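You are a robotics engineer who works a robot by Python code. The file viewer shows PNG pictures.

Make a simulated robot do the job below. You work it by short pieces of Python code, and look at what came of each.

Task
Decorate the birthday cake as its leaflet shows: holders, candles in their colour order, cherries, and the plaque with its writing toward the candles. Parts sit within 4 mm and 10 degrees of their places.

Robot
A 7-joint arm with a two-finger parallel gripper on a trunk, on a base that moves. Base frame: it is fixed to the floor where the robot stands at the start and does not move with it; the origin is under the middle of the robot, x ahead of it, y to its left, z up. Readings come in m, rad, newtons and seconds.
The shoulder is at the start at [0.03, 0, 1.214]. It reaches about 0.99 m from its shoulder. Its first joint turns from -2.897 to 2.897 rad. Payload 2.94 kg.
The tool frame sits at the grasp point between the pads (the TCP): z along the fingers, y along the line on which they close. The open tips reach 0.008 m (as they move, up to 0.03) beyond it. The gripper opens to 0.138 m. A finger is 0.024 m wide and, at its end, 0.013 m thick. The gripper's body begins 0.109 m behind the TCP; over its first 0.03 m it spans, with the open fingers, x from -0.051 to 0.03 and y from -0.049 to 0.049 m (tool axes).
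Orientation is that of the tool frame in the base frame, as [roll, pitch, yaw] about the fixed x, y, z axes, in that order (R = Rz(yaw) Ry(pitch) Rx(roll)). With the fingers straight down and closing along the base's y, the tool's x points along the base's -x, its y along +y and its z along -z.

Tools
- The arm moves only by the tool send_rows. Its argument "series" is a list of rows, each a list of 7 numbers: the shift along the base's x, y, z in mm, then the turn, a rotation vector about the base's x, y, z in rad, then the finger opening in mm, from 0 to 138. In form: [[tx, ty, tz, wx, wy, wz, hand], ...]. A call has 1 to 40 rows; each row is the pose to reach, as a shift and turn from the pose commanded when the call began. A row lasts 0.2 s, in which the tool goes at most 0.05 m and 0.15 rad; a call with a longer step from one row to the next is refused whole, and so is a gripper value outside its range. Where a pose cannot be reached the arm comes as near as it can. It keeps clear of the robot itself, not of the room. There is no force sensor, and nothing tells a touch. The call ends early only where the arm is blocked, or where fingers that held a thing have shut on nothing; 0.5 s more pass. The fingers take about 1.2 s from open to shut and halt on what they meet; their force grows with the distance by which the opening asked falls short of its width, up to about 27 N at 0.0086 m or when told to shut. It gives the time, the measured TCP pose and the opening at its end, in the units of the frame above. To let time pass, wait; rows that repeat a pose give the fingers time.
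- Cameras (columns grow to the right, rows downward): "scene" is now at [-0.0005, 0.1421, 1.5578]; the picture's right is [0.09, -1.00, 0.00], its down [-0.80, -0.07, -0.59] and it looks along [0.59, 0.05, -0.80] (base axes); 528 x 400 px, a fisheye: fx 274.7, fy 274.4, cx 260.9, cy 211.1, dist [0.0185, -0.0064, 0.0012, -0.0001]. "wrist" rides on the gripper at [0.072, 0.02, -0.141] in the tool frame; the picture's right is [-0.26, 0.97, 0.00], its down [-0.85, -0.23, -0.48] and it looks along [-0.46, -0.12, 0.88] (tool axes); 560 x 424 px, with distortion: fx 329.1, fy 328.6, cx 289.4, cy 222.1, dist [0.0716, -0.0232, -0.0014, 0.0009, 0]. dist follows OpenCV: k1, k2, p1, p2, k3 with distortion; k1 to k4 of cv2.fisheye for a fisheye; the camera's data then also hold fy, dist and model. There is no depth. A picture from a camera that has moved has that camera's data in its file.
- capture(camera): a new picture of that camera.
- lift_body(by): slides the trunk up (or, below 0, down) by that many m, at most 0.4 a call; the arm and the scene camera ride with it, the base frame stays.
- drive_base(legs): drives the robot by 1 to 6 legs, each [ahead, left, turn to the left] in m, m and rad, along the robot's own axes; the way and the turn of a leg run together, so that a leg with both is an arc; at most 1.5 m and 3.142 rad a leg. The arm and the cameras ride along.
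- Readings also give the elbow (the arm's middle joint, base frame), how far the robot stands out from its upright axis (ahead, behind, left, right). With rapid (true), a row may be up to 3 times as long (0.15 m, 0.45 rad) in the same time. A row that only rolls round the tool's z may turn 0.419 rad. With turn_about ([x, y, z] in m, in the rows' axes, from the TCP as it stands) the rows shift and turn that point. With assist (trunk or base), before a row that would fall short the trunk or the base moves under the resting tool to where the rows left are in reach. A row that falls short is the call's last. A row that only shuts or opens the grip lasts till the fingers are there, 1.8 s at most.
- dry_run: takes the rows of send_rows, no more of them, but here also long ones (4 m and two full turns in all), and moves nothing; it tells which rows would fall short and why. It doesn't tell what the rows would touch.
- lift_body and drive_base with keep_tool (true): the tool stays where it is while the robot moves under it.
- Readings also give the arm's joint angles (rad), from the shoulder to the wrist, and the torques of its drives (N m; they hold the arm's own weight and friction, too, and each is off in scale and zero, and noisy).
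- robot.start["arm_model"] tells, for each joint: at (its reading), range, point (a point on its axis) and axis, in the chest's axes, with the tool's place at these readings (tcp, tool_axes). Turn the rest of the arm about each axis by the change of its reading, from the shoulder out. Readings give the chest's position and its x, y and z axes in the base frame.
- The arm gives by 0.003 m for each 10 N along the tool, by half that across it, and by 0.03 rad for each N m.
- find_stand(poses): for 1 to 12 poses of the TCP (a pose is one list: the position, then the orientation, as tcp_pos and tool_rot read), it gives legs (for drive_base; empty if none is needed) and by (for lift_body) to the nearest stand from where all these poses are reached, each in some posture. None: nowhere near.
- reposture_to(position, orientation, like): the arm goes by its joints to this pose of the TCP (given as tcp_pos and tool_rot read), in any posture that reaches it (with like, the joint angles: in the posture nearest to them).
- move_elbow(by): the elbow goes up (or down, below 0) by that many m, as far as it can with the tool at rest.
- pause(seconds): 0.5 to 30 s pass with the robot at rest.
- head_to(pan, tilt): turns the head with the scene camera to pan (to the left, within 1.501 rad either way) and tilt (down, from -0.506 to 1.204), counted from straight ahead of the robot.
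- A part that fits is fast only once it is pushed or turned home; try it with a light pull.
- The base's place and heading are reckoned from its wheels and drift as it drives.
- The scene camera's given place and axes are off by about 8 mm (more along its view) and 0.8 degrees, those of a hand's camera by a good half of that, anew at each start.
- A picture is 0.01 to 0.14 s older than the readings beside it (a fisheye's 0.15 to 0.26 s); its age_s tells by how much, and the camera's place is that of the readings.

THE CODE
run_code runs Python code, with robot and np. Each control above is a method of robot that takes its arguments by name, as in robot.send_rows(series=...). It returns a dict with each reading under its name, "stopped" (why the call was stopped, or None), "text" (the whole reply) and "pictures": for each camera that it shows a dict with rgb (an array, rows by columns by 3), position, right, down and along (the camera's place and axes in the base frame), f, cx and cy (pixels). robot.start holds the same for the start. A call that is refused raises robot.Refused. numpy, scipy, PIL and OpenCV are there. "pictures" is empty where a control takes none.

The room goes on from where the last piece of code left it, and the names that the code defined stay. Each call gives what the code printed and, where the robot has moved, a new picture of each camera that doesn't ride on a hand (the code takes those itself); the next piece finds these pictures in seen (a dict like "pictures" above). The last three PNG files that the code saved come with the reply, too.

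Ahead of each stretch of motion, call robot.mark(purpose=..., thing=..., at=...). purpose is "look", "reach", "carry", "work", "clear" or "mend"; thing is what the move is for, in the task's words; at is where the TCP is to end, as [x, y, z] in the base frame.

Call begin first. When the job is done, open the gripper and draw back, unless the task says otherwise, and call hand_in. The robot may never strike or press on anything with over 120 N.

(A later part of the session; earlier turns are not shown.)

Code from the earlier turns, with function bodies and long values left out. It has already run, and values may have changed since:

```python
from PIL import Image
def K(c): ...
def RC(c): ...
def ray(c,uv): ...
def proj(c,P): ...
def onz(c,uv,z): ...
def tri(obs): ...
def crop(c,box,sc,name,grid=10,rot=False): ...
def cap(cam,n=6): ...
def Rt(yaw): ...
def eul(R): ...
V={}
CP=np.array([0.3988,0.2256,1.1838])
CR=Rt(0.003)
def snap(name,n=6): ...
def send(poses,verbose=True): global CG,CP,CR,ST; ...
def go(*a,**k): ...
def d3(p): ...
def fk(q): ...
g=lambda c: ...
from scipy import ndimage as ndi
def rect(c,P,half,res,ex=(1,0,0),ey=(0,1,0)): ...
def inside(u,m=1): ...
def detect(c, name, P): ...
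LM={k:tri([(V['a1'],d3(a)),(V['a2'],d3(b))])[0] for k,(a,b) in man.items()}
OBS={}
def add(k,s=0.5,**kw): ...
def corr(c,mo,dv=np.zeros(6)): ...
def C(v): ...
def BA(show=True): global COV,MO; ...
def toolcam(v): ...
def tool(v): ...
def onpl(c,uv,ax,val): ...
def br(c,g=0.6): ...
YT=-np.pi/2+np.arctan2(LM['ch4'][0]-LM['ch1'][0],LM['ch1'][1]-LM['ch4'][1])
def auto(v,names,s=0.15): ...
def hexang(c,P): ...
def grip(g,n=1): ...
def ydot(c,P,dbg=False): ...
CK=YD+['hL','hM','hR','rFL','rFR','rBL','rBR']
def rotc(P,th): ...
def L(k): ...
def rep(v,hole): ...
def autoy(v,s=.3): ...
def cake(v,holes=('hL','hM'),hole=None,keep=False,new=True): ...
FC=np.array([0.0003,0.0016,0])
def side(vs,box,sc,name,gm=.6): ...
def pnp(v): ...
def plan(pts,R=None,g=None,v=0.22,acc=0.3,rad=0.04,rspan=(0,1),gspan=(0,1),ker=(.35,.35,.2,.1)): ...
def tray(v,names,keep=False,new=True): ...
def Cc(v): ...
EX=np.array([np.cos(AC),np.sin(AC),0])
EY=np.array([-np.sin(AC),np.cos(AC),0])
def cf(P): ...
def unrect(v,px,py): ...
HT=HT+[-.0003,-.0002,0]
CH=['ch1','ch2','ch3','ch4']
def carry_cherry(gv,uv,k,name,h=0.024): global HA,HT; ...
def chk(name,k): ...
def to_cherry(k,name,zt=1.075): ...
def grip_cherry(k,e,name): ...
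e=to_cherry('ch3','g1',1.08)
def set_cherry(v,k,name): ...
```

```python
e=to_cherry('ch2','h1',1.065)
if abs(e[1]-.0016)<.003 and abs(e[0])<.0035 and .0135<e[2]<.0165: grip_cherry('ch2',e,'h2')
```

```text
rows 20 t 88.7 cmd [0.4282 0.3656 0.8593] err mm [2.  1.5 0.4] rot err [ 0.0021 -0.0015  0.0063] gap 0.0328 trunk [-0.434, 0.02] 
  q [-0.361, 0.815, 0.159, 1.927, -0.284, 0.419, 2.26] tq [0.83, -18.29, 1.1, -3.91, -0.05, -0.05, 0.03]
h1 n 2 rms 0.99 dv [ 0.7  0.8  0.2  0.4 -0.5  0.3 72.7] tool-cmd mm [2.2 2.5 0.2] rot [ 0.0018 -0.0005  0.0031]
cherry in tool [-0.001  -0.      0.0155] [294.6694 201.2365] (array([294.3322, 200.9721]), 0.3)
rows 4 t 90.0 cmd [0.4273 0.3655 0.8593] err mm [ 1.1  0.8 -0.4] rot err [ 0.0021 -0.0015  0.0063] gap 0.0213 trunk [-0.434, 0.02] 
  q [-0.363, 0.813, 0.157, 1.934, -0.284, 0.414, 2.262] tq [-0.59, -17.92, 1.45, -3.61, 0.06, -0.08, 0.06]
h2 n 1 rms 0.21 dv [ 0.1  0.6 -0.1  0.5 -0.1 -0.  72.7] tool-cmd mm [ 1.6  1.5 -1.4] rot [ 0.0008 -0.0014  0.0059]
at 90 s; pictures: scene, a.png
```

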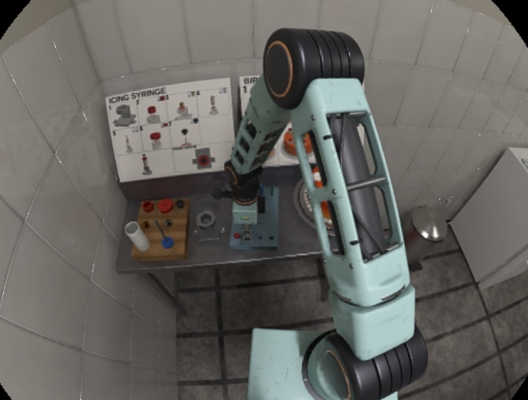

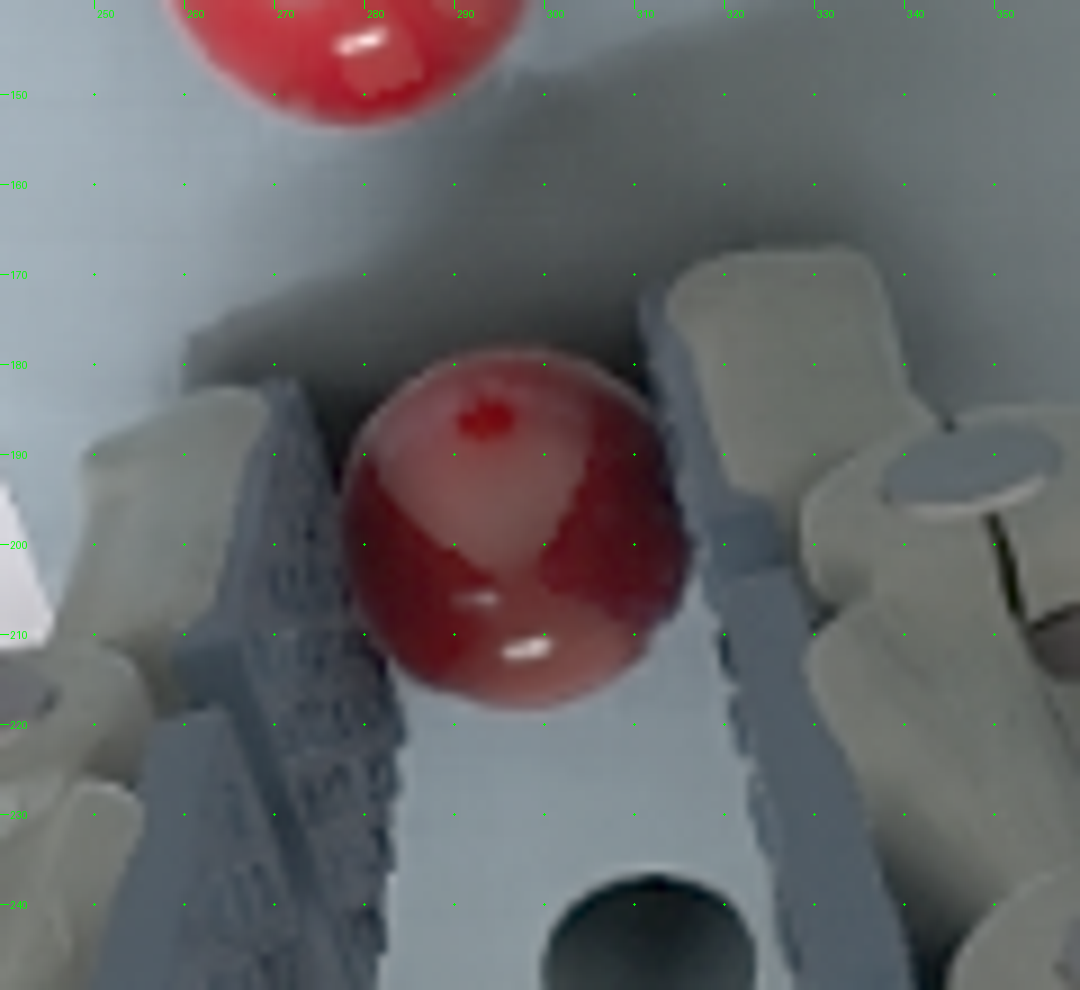

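```python
carry_cherry('h2',(297,198.3),'rBL','h3',h=0.025)
```

```text
HT [0.001  0.0018 0.0139]
rows 18 t 94.0 cmd [0.5696 0.1664 1.0156] err mm [-1.5  1.4 -0.4] rot err [-0.0043  0.0005  0.0028] gap 0.0213 trunk [-0.434, 0.02] 
  q [0.147, 0.661, 0.244, 1.6, -0.194, 0.906, 1.475] tq [0.78, -19.89, 1.4, -6.39, -0.04, -0.11, -0.12]
h3 n 3 rms 0.34 dv [ 0.5 -0.4  0.3 -0.6 -0.5  0.4 63.1] tool-cmd mm [-0.7  0.6 -0.5] rot [-0.0039  0.002   0.0022]
cherry [30.6 68.1 24.5] target [32.  66.8  7. ] px [299.4838 186.8702]
at 94 s; pictures: scene, w.png, a.png
```

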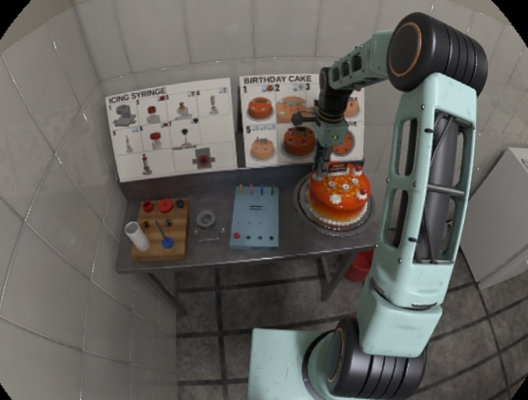

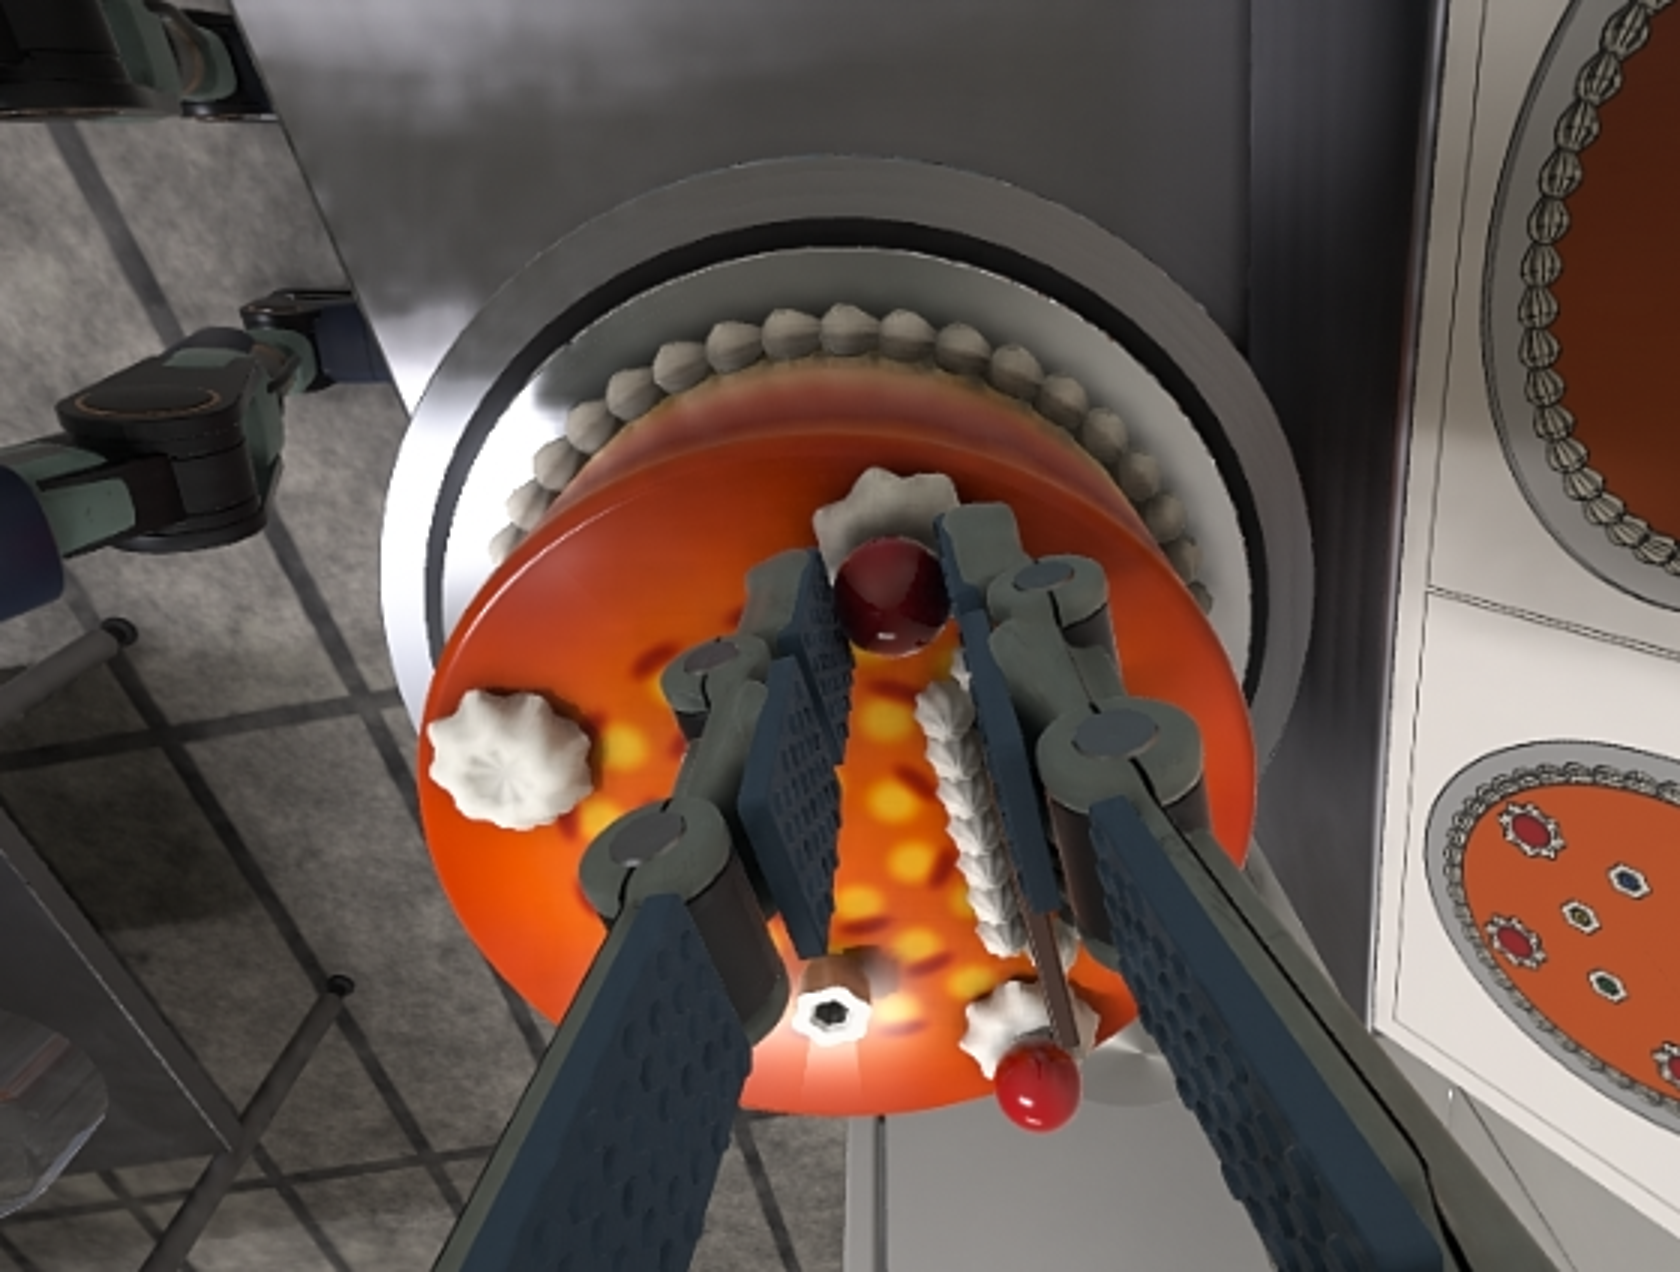

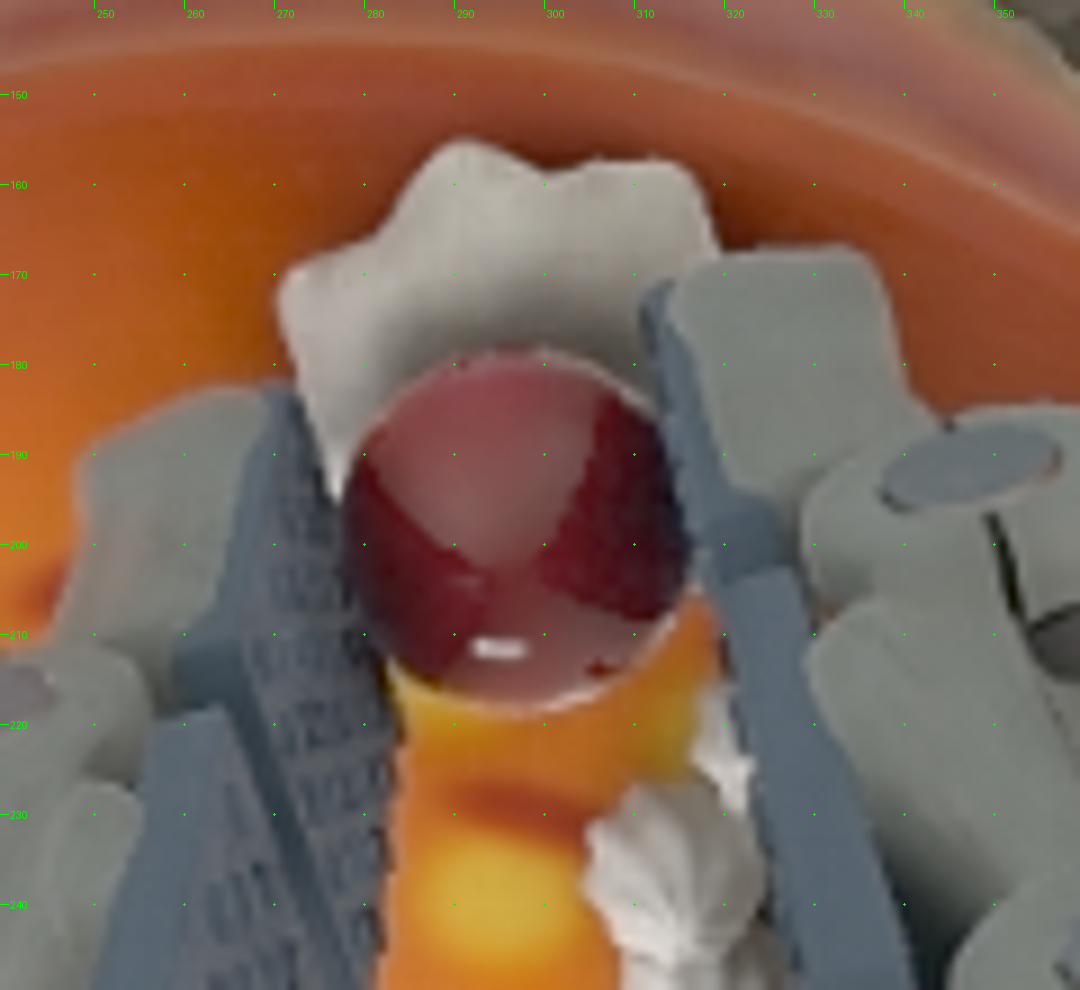

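```python
set_cherry('h3','rBL','h4')
```

```text
rows 4 t 95.1 cmd [0.5704 0.166  1.0085] err mm [-0.4  0.   1.6] rot err [-0.0043  0.0005  0.0028] gap 0.0213 trunk [-0.434, 0.02] 
  q [0.147, 0.674, 0.241, 1.597, -0.194, 0.895, 1.473] tq [0.98, -18.91, 1.55, -5.54, -0.16, 0.11, -0.04]
h4a n 2 rms 0.3 dv [-0.4  0.5 -0.4  0.8  0.4 -0.3 61.9] tool-cmd mm [-0.1 -0.1  0.6] rot [-0.0019  0.0018  0.003 ]
cherry [31.6 66.6 18.5] target [32.  66.8  7. ] px [297.2863 189.17  ]
rows 1 t 95.9 cmd [0.5704 0.166  1.0085] err mm [ 0.1  0.  -1.1] rot err [-0.0024  0.001   0.0028] gap 0.0297 trunk [-0.434, 0.02] 
  q [0.147, 0.675, 0.241, 1.599, -0.194, 0.894, 1.473] tq [0.22, -19.5, 1.47, -6.91, -0.09, -0.02, 0.0]
h4b n 3 rms 0.29 dv [-0.1  0.6 -0.4  0.9  0.1 -0.2 71.7] tool-cmd mm [-0.5 -0.1 -0.6] rot [-0.0024  0.003   0.0049]
expected px [297.1119 198.8376]
at 96 s; pictures: scene, a.png
```

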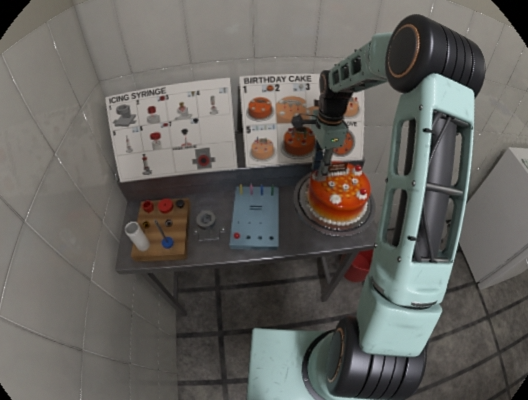

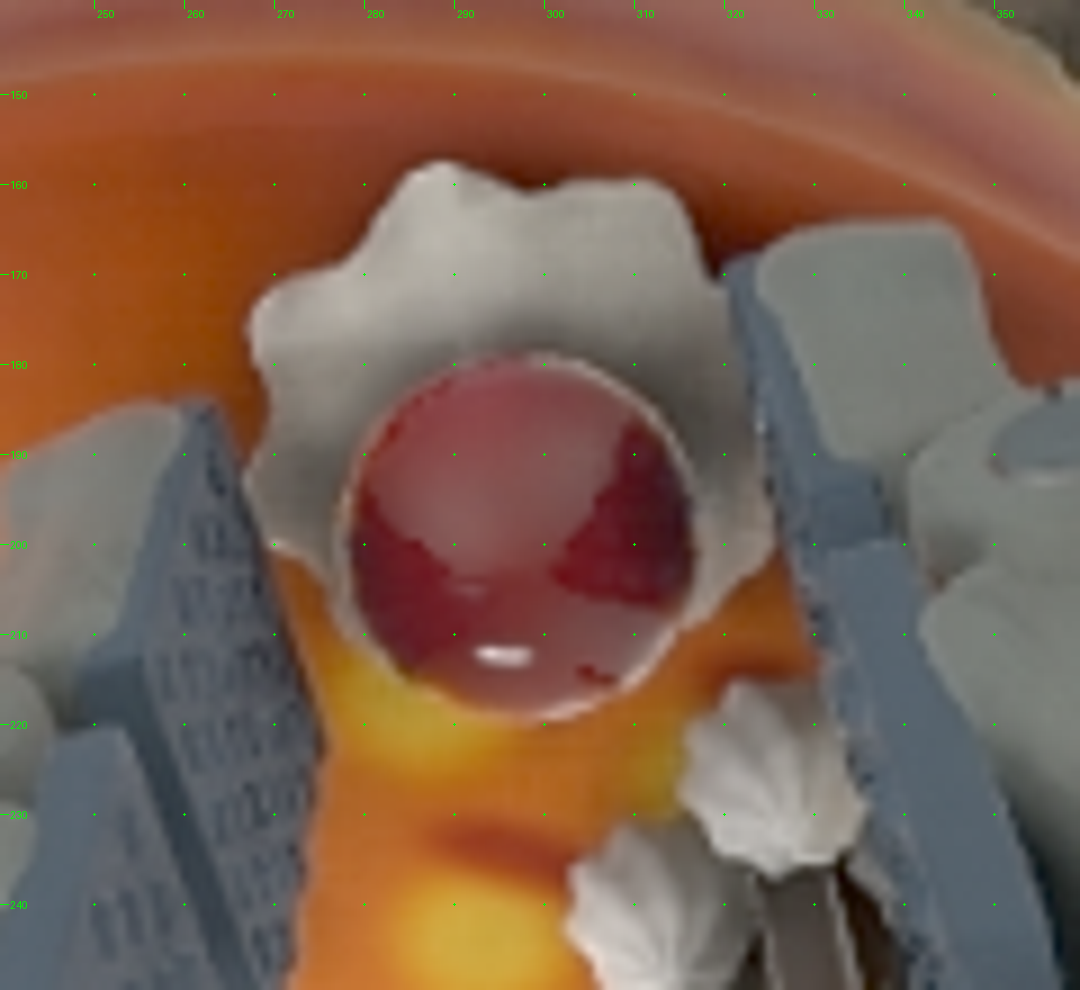

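```python
e=to_cherry('ch1','i1',1.06)
if abs(e[1]-.0016)<.003 and abs(e[0])<.0035 and .0135<e[2]<.0165: grip_cherry('ch1',e,'i2')
```

```text
rows 18 t 99.8 cmd [0.4268 0.4016 0.8593] err mm [1.4 0.9 0.3] rot err [0.0009 0.0026 0.0003] gap 0.0328 trunk [-0.434, 0.02] 
  q [-0.429, 0.838, 0.166, 1.864, -0.276, 0.463, 2.323] tq [0.28, -18.6, 1.27, -4.43, -0.12, 0.06, -0.04]
i1 n 1 rms 0.15 dv [ 0.1 -0.3  0.1 -0.3 -0.1  0.1 71.7] tool-cmd mm [ 1.4  1.7 -0.7] rot [-0.002   0.0005  0.0014]
cherry in tool [-0.0001  0.0009  0.0146] [295.9477 200.0383] (array([295.9169, 199.9821]), 0.3)
rows 1 t 100.9 cmd [0.4268 0.4016 0.8593] err mm [1.2 1.  0.4] rot err [0.0009 0.0026 0.0003] gap 0.0208 trunk [-0.434, 0.02] 
  q [-0.429, 0.838, 0.166, 1.864, -0.276, 0.464, 2.321] tq [0.48, -19.1, 0.63, -4.34, -0.11, -0.13, 0.05]
i2 no landmarks; tool-cmd [ 1.1  2.1 -0.7]
at 101 s; pictures: scene, a.png
```

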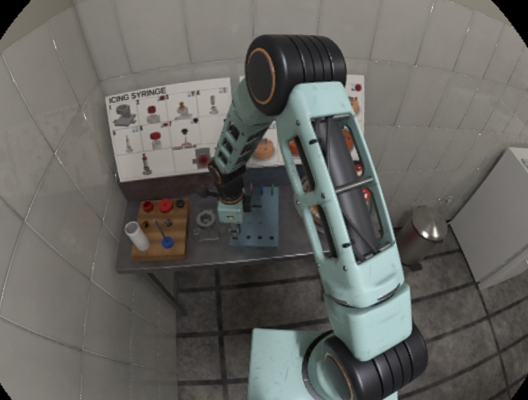

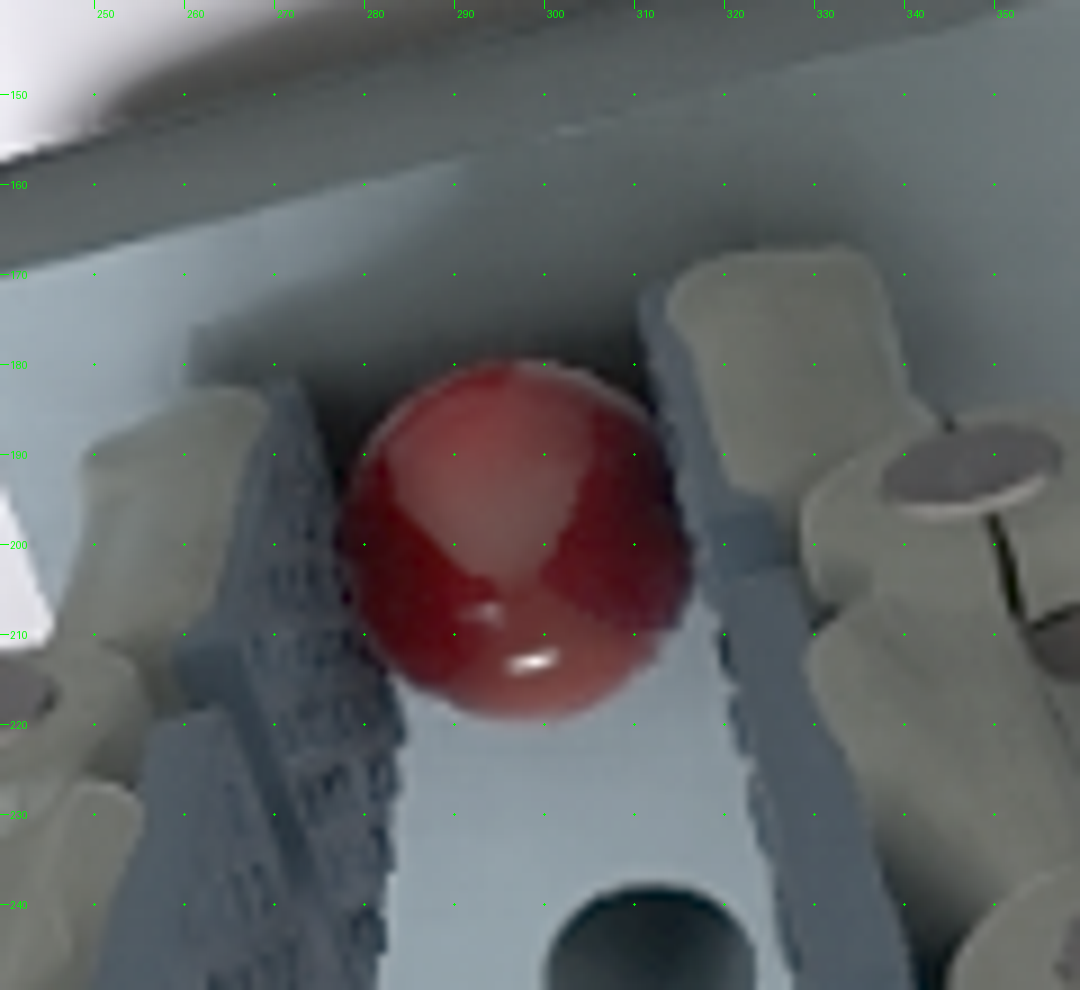

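```python
carry_cherry('i2',(297.1,199.5),'rFL','i3',h=0.025)
```

```text
HT [-0.      0.0016  0.0146]
rows 19 t 104.9 cmd [0.487  0.1192 1.0163] err mm [-0.1  0.2 -0.9] rot err [ 0.0002 -0.0006 -0.0033] gap 0.0208 trunk [-0.434, 0.02] 
  q [0.227, 0.475, 0.19, 1.92, -0.127, 0.759, 1.347] tq [0.84, -16.05, 0.57, -5.89, 0.0, -0.05, -0.04]
i3 n 7 rms 0.45 dv [-0.7  0.5  0.   0.4  0.7 -0.2 71.7] tool-cmd mm [ 0.2  1.1 -1.1] rot [-0.0021  0.0019 -0.0031]
cherry [-60.1  43.2  23.9] target [-60.3  41.9   7. ] px [296.7954 189.0257]
at 105 s; pictures: scene, w.png, a.png
```

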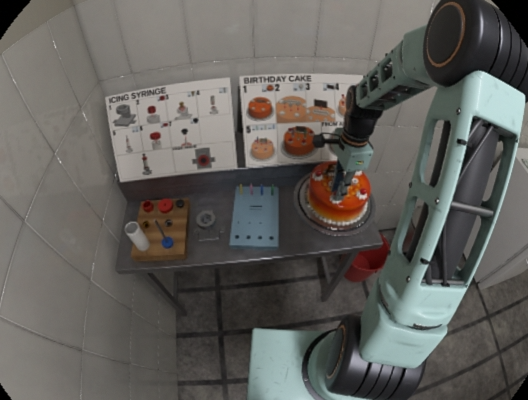

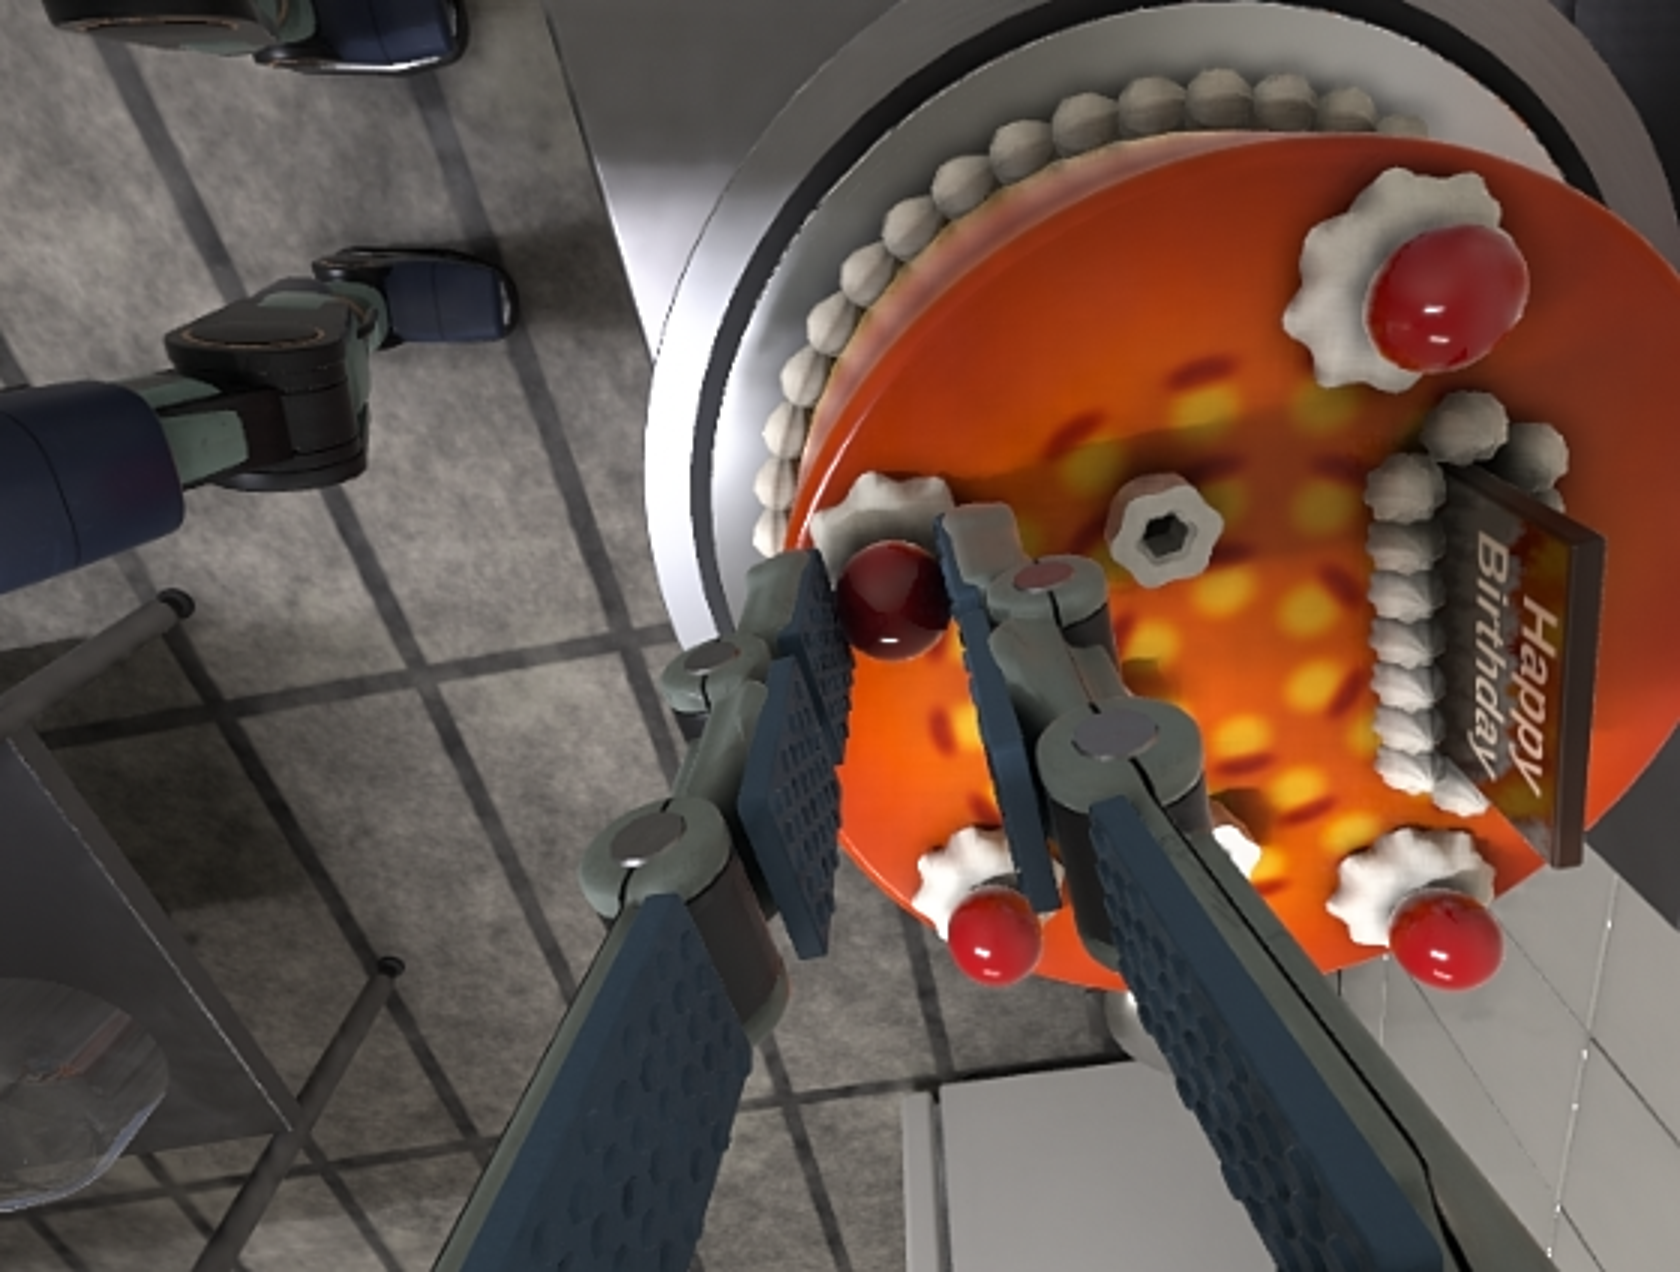

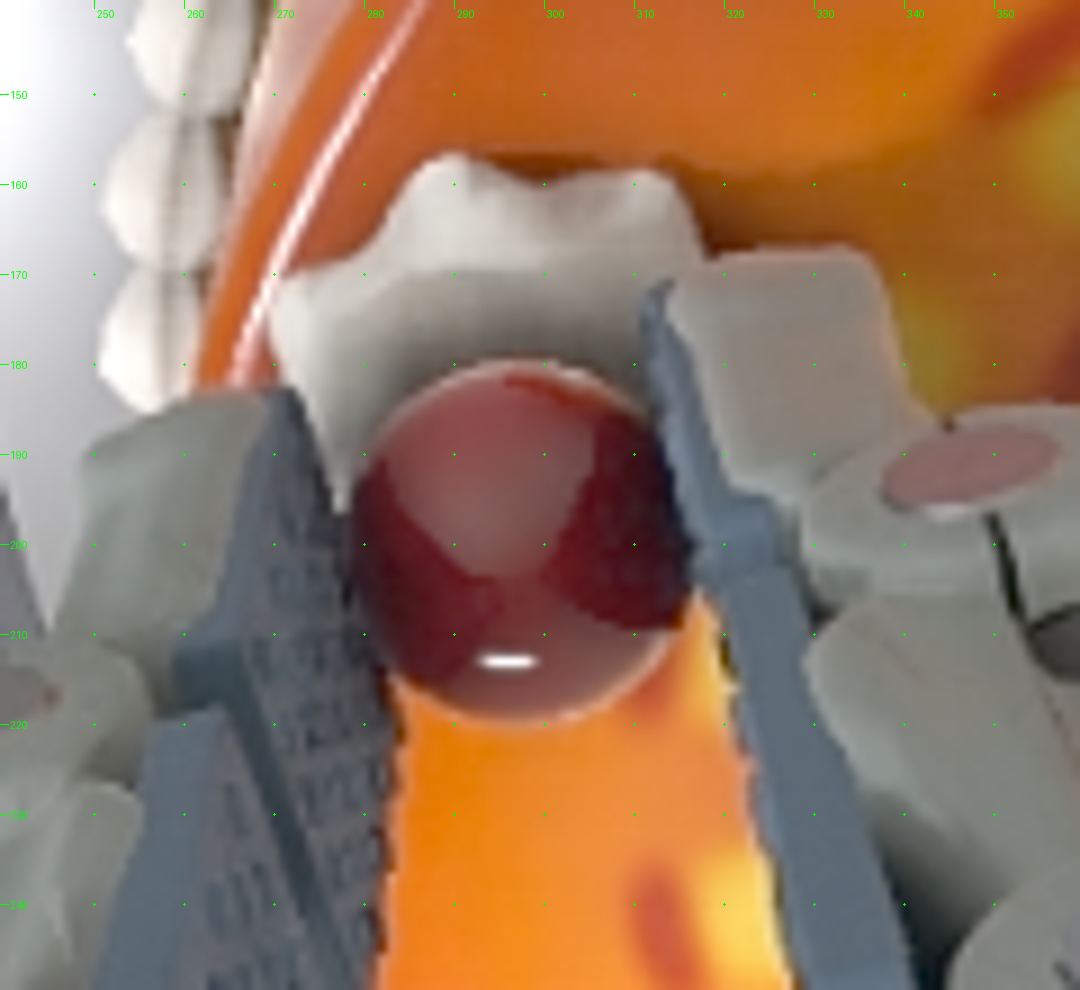

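```python
set_cherry('i3','rFL','i4')
ims=[]
for k,vs in [('hL',['e3','e4','e6','i3','i4b']),('hM',['e3','e6','f3','g3','g4b']),('hR',['c3','f3','g3','h3','b11'])]:
    ims.append(np.concatenate([rect(Cc(v),[LM[k][0],LM[k][1],.9767+.013],.013,.0001,EX,EY)[0] for v in vs],1))
im=np.clip(np.concatenate(ims,0),0,255).astype(np.uint8);n=ims[0].shape[0];im[n//2::n,::4]=(0,255,0);im[::4,n//2::n]=(0,255,0)
Image.fromarray(im).save('b.png')
ims=[]
for k,vs in [('green',['a4','a5','e1']),('yel',['a2','d1','e1']),('blue',['a4','c1','e1'])]:
    for v in vs:
        P=(LM[k+'Base']+LM[k+'Tip'])/2;d=P-C(v)['position'];ex=np.cross(d,[0,0,1]);ex/=np.linalg.norm(ex)
        ims.append(rect(br(C(v),.5),P,.04,.0001,ex,(0,0,-1))[0][:,320:481])
im=np.clip(np.concatenate(ims,1),0,255).astype(np.uint8);im[::100,::4]=(0,255,0);im[::4,80::161]=(255,0,0)
Image.fromarray(im).save('c.png')
```

```text
rows 4 t 105.8 cmd [0.4871 0.1186 1.0092] err mm [1.  0.3 1.9] rot err [ 0.0002 -0.0006 -0.0033] gap 0.0208 trunk [-0.434, 0.02] 
  q [0.227, 0.489, 0.188, 1.918, -0.129, 0.749, 1.347] tq [0.98, -16.35, 0.84, -6.06, -0.06, 0.02, 0.0]
i4a n 6 rms 0.28 dv [-0.7  1.4 -0.3  0.8  0.7  0.  73.3] tool-cmd mm [1.4 0.8 0.6] rot [-0.0001  0.0018 -0.0017]
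cherry [-59.1  42.   18.5] target [-60.3  41.9   7. ] px [294.6372 191.526 ]
rows 1 t 106.4 cmd [0.4871 0.1186 1.0092] err mm [ 0.4  0.2 -0.6] rot err [ 0.0002 -0.0006 -0.0033] gap 0.0296 trunk [-0.434, 0.02] 
  q [0.227, 0.487, 0.187, 1.922, -0.129, 0.744, 1.347] tq [0.37, -15.92, 0.76, -6.58, -0.12, 0.03, 0.0]
i4b n 5 rms 0.3 dv [-0.1  0.4  0.3  0.   0.   0.1 73.8] tool-cmd mm [ 0.2  0.5 -0.5] rot [-0.0013 -0.0001 -0.0017]
expected px [297.0327 200.8851]
at 106 s; pictures: scene, a.png, b.png, c.png
```

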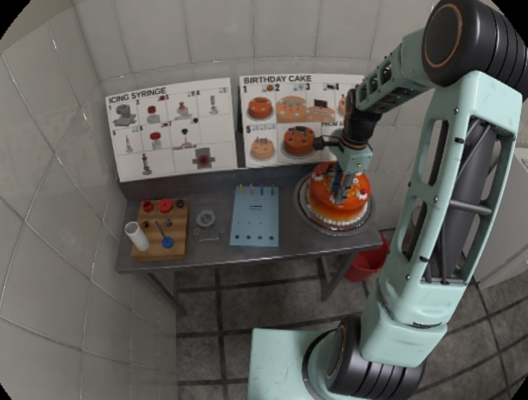

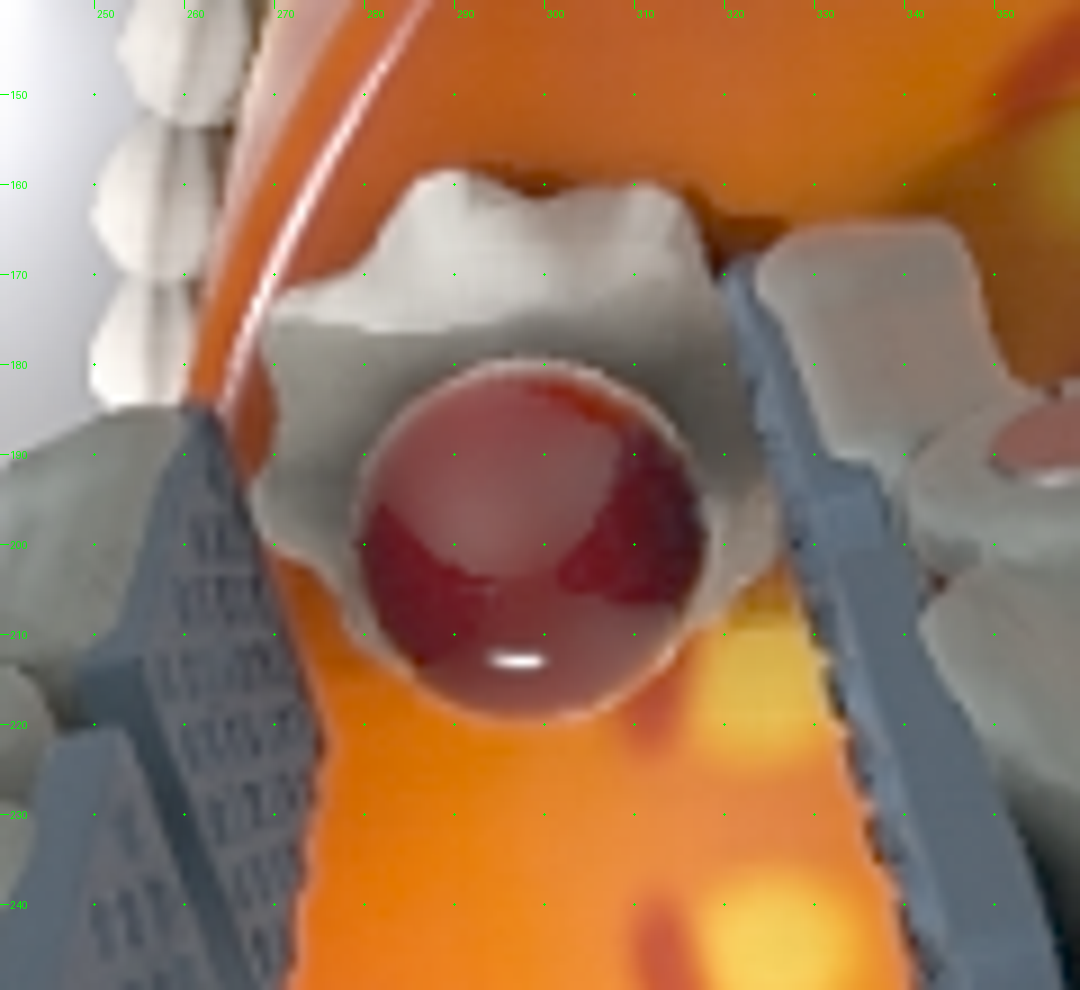

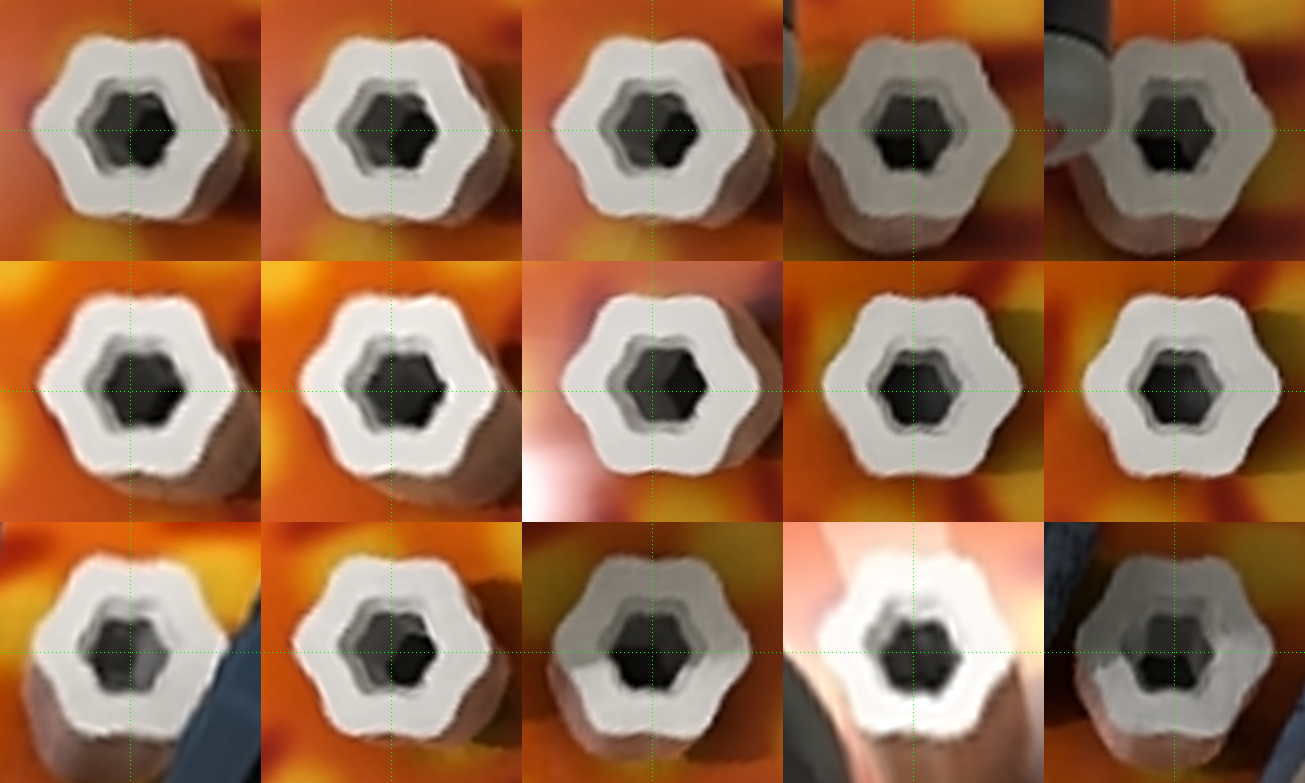

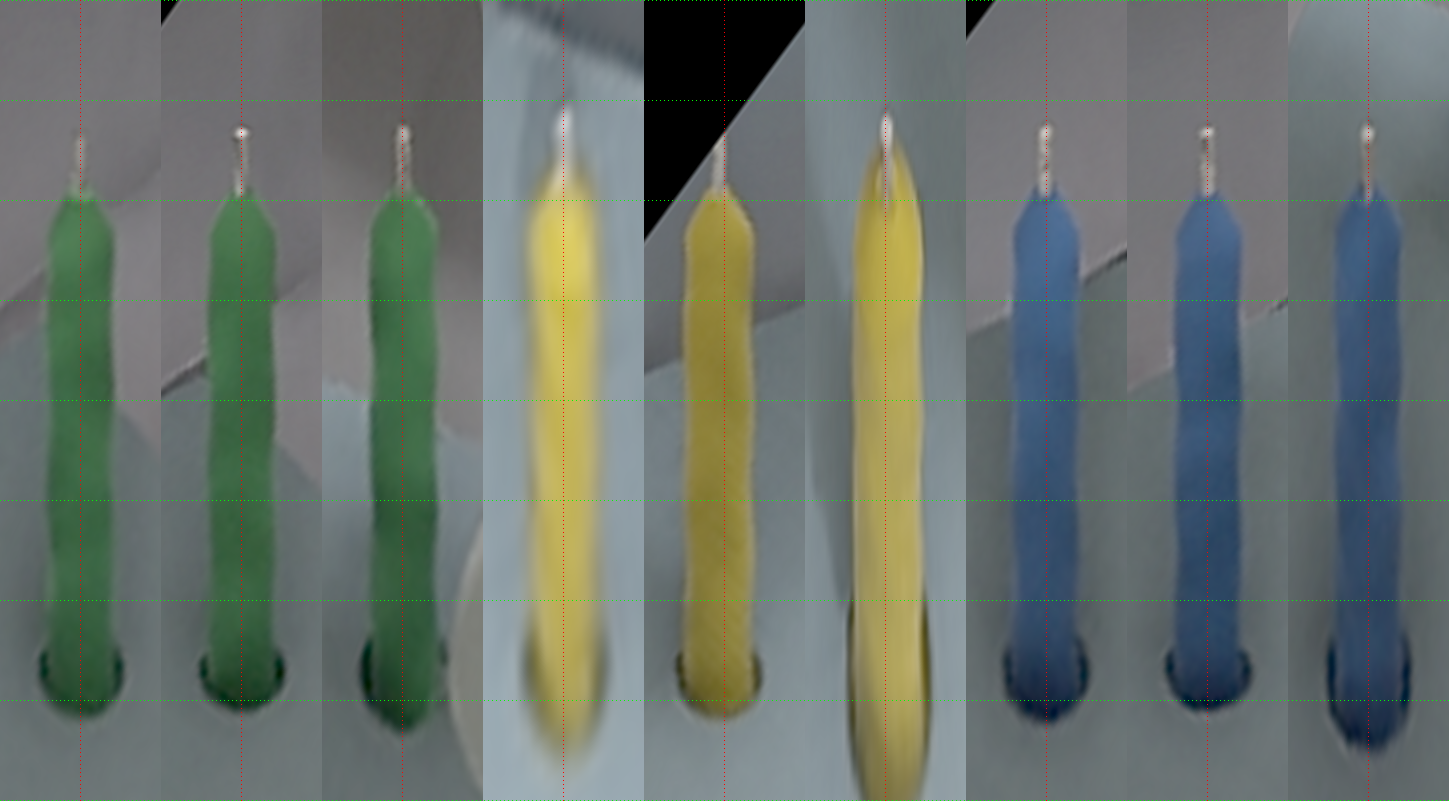

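```python
for k,(du,dv) in dict(L=(0,-.2),M=(.8,-.5),R=(0,-.5)).items():
    LM['s'+k]=LM['h'+k]+EX*du/1000+EY*dv/1000;LM['s'+k][2]=.9767+.013;CK.append('s'+k)
for k in ['ho1','ho2','ho3','ch1','ch2','ch3','ch4']: LM['t'+k]=np.array([LM[k][0],LM[k][1],.8357])
def dark(c,P,dia):
    if (P-c['position'])@c['along']<0.05 or not inside(proj(c,P),8): return None
    res=.0001;im,X,u=rect(c,P,dia/2+.005,res);n=im.shape[0]//2;s=im[...,2];rr=np.hypot(*np.mgrid[-n:n+1,-n:n+1])*res
    hi=np.median(s[rr>dia/2+.002]);lo=np.median(s[rr<dia/4]);l,_=ndi.label(ndi.binary_fill_holes(s<lo+.6*(hi-lo)))
    if l[n,n]==0: return None
    m=l==l[n,n];ev=np.sqrt(np.linalg.eigvalsh(np.cov(np.argwhere(m).T)))*4*res
    if ev[1]/ev[0]>1.1 or abs(ev[0]/dia-1)>.15: return None
    return proj(c,X[m].mean(0)),ev
def tray2(v,new=True,**man):
    c=snap(v) if new else V[v]
    for k in ['tho1','tho2','tho3']:
        o=dark(C(v),LM[k],.0056)
        if o is not None: OBS[v,k]=(o[0],.4)
    for k,p in man.items(): OBS[v,k]=(np.array(p,float),.5)
    pnp(v);crop(br(c,.5),(250,150,350,250),10,'a.png');return c
def to_candle(k,name,zt):
    P=(LM[k+'Base']+LM[k+'Tip'])/2
    R=Rt(YT);T=P-R@FC+[-.0002,-.001,0];T[2]=0.8785
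    robot.mark(purpose='reach',thing={'green':'green','yel':'yellow','blue':'blue'}[k]+' candle',at=list(map(float,T)))
    go([(CP[0],CP[1],zt),(T[0],T[1],zt),T],R=R,g=22,rad=[0.028,0.10],rspan=(0.16,0.8),gspan=(.3,.31))
    c=tray2(name)
    p,R=tool(name);print('candle in tool',R.T@(P-p),proj(C(name),[LM[k+'Base'],LM[k+'Tip']]))
to_candle('green','j1',1.065)
```

```text
rows 17 t 110.2 cmd [0.6061 0.301  0.8785] err mm [ 0.1  0.8 -0.8] rot err [0.001  0.0006 0.0043] gap 0.0216 trunk [-0.434, 0.02] 
  q [-0.161, 1.025, 0.148, 1.337, -0.176, 0.796, 1.894] tq [0.54, -22.96, 1.09, -5.58, -0.09, -0.04, 0.05]
j1 n 2 rms 0.22 dv [-0.4  0.8  0.2  0.7  0.5 -0.5 73.8] tool-cmd mm [ 0.6  0.8 -0.9] rot [-0.001   0.0021  0.0029]
candle in tool [0.0005 0.0013 0.0144] [[296.1445 180.1892]
 [296.5008 223.845 ]]
at 110 s; pictures: scene, w.png, a.png
```

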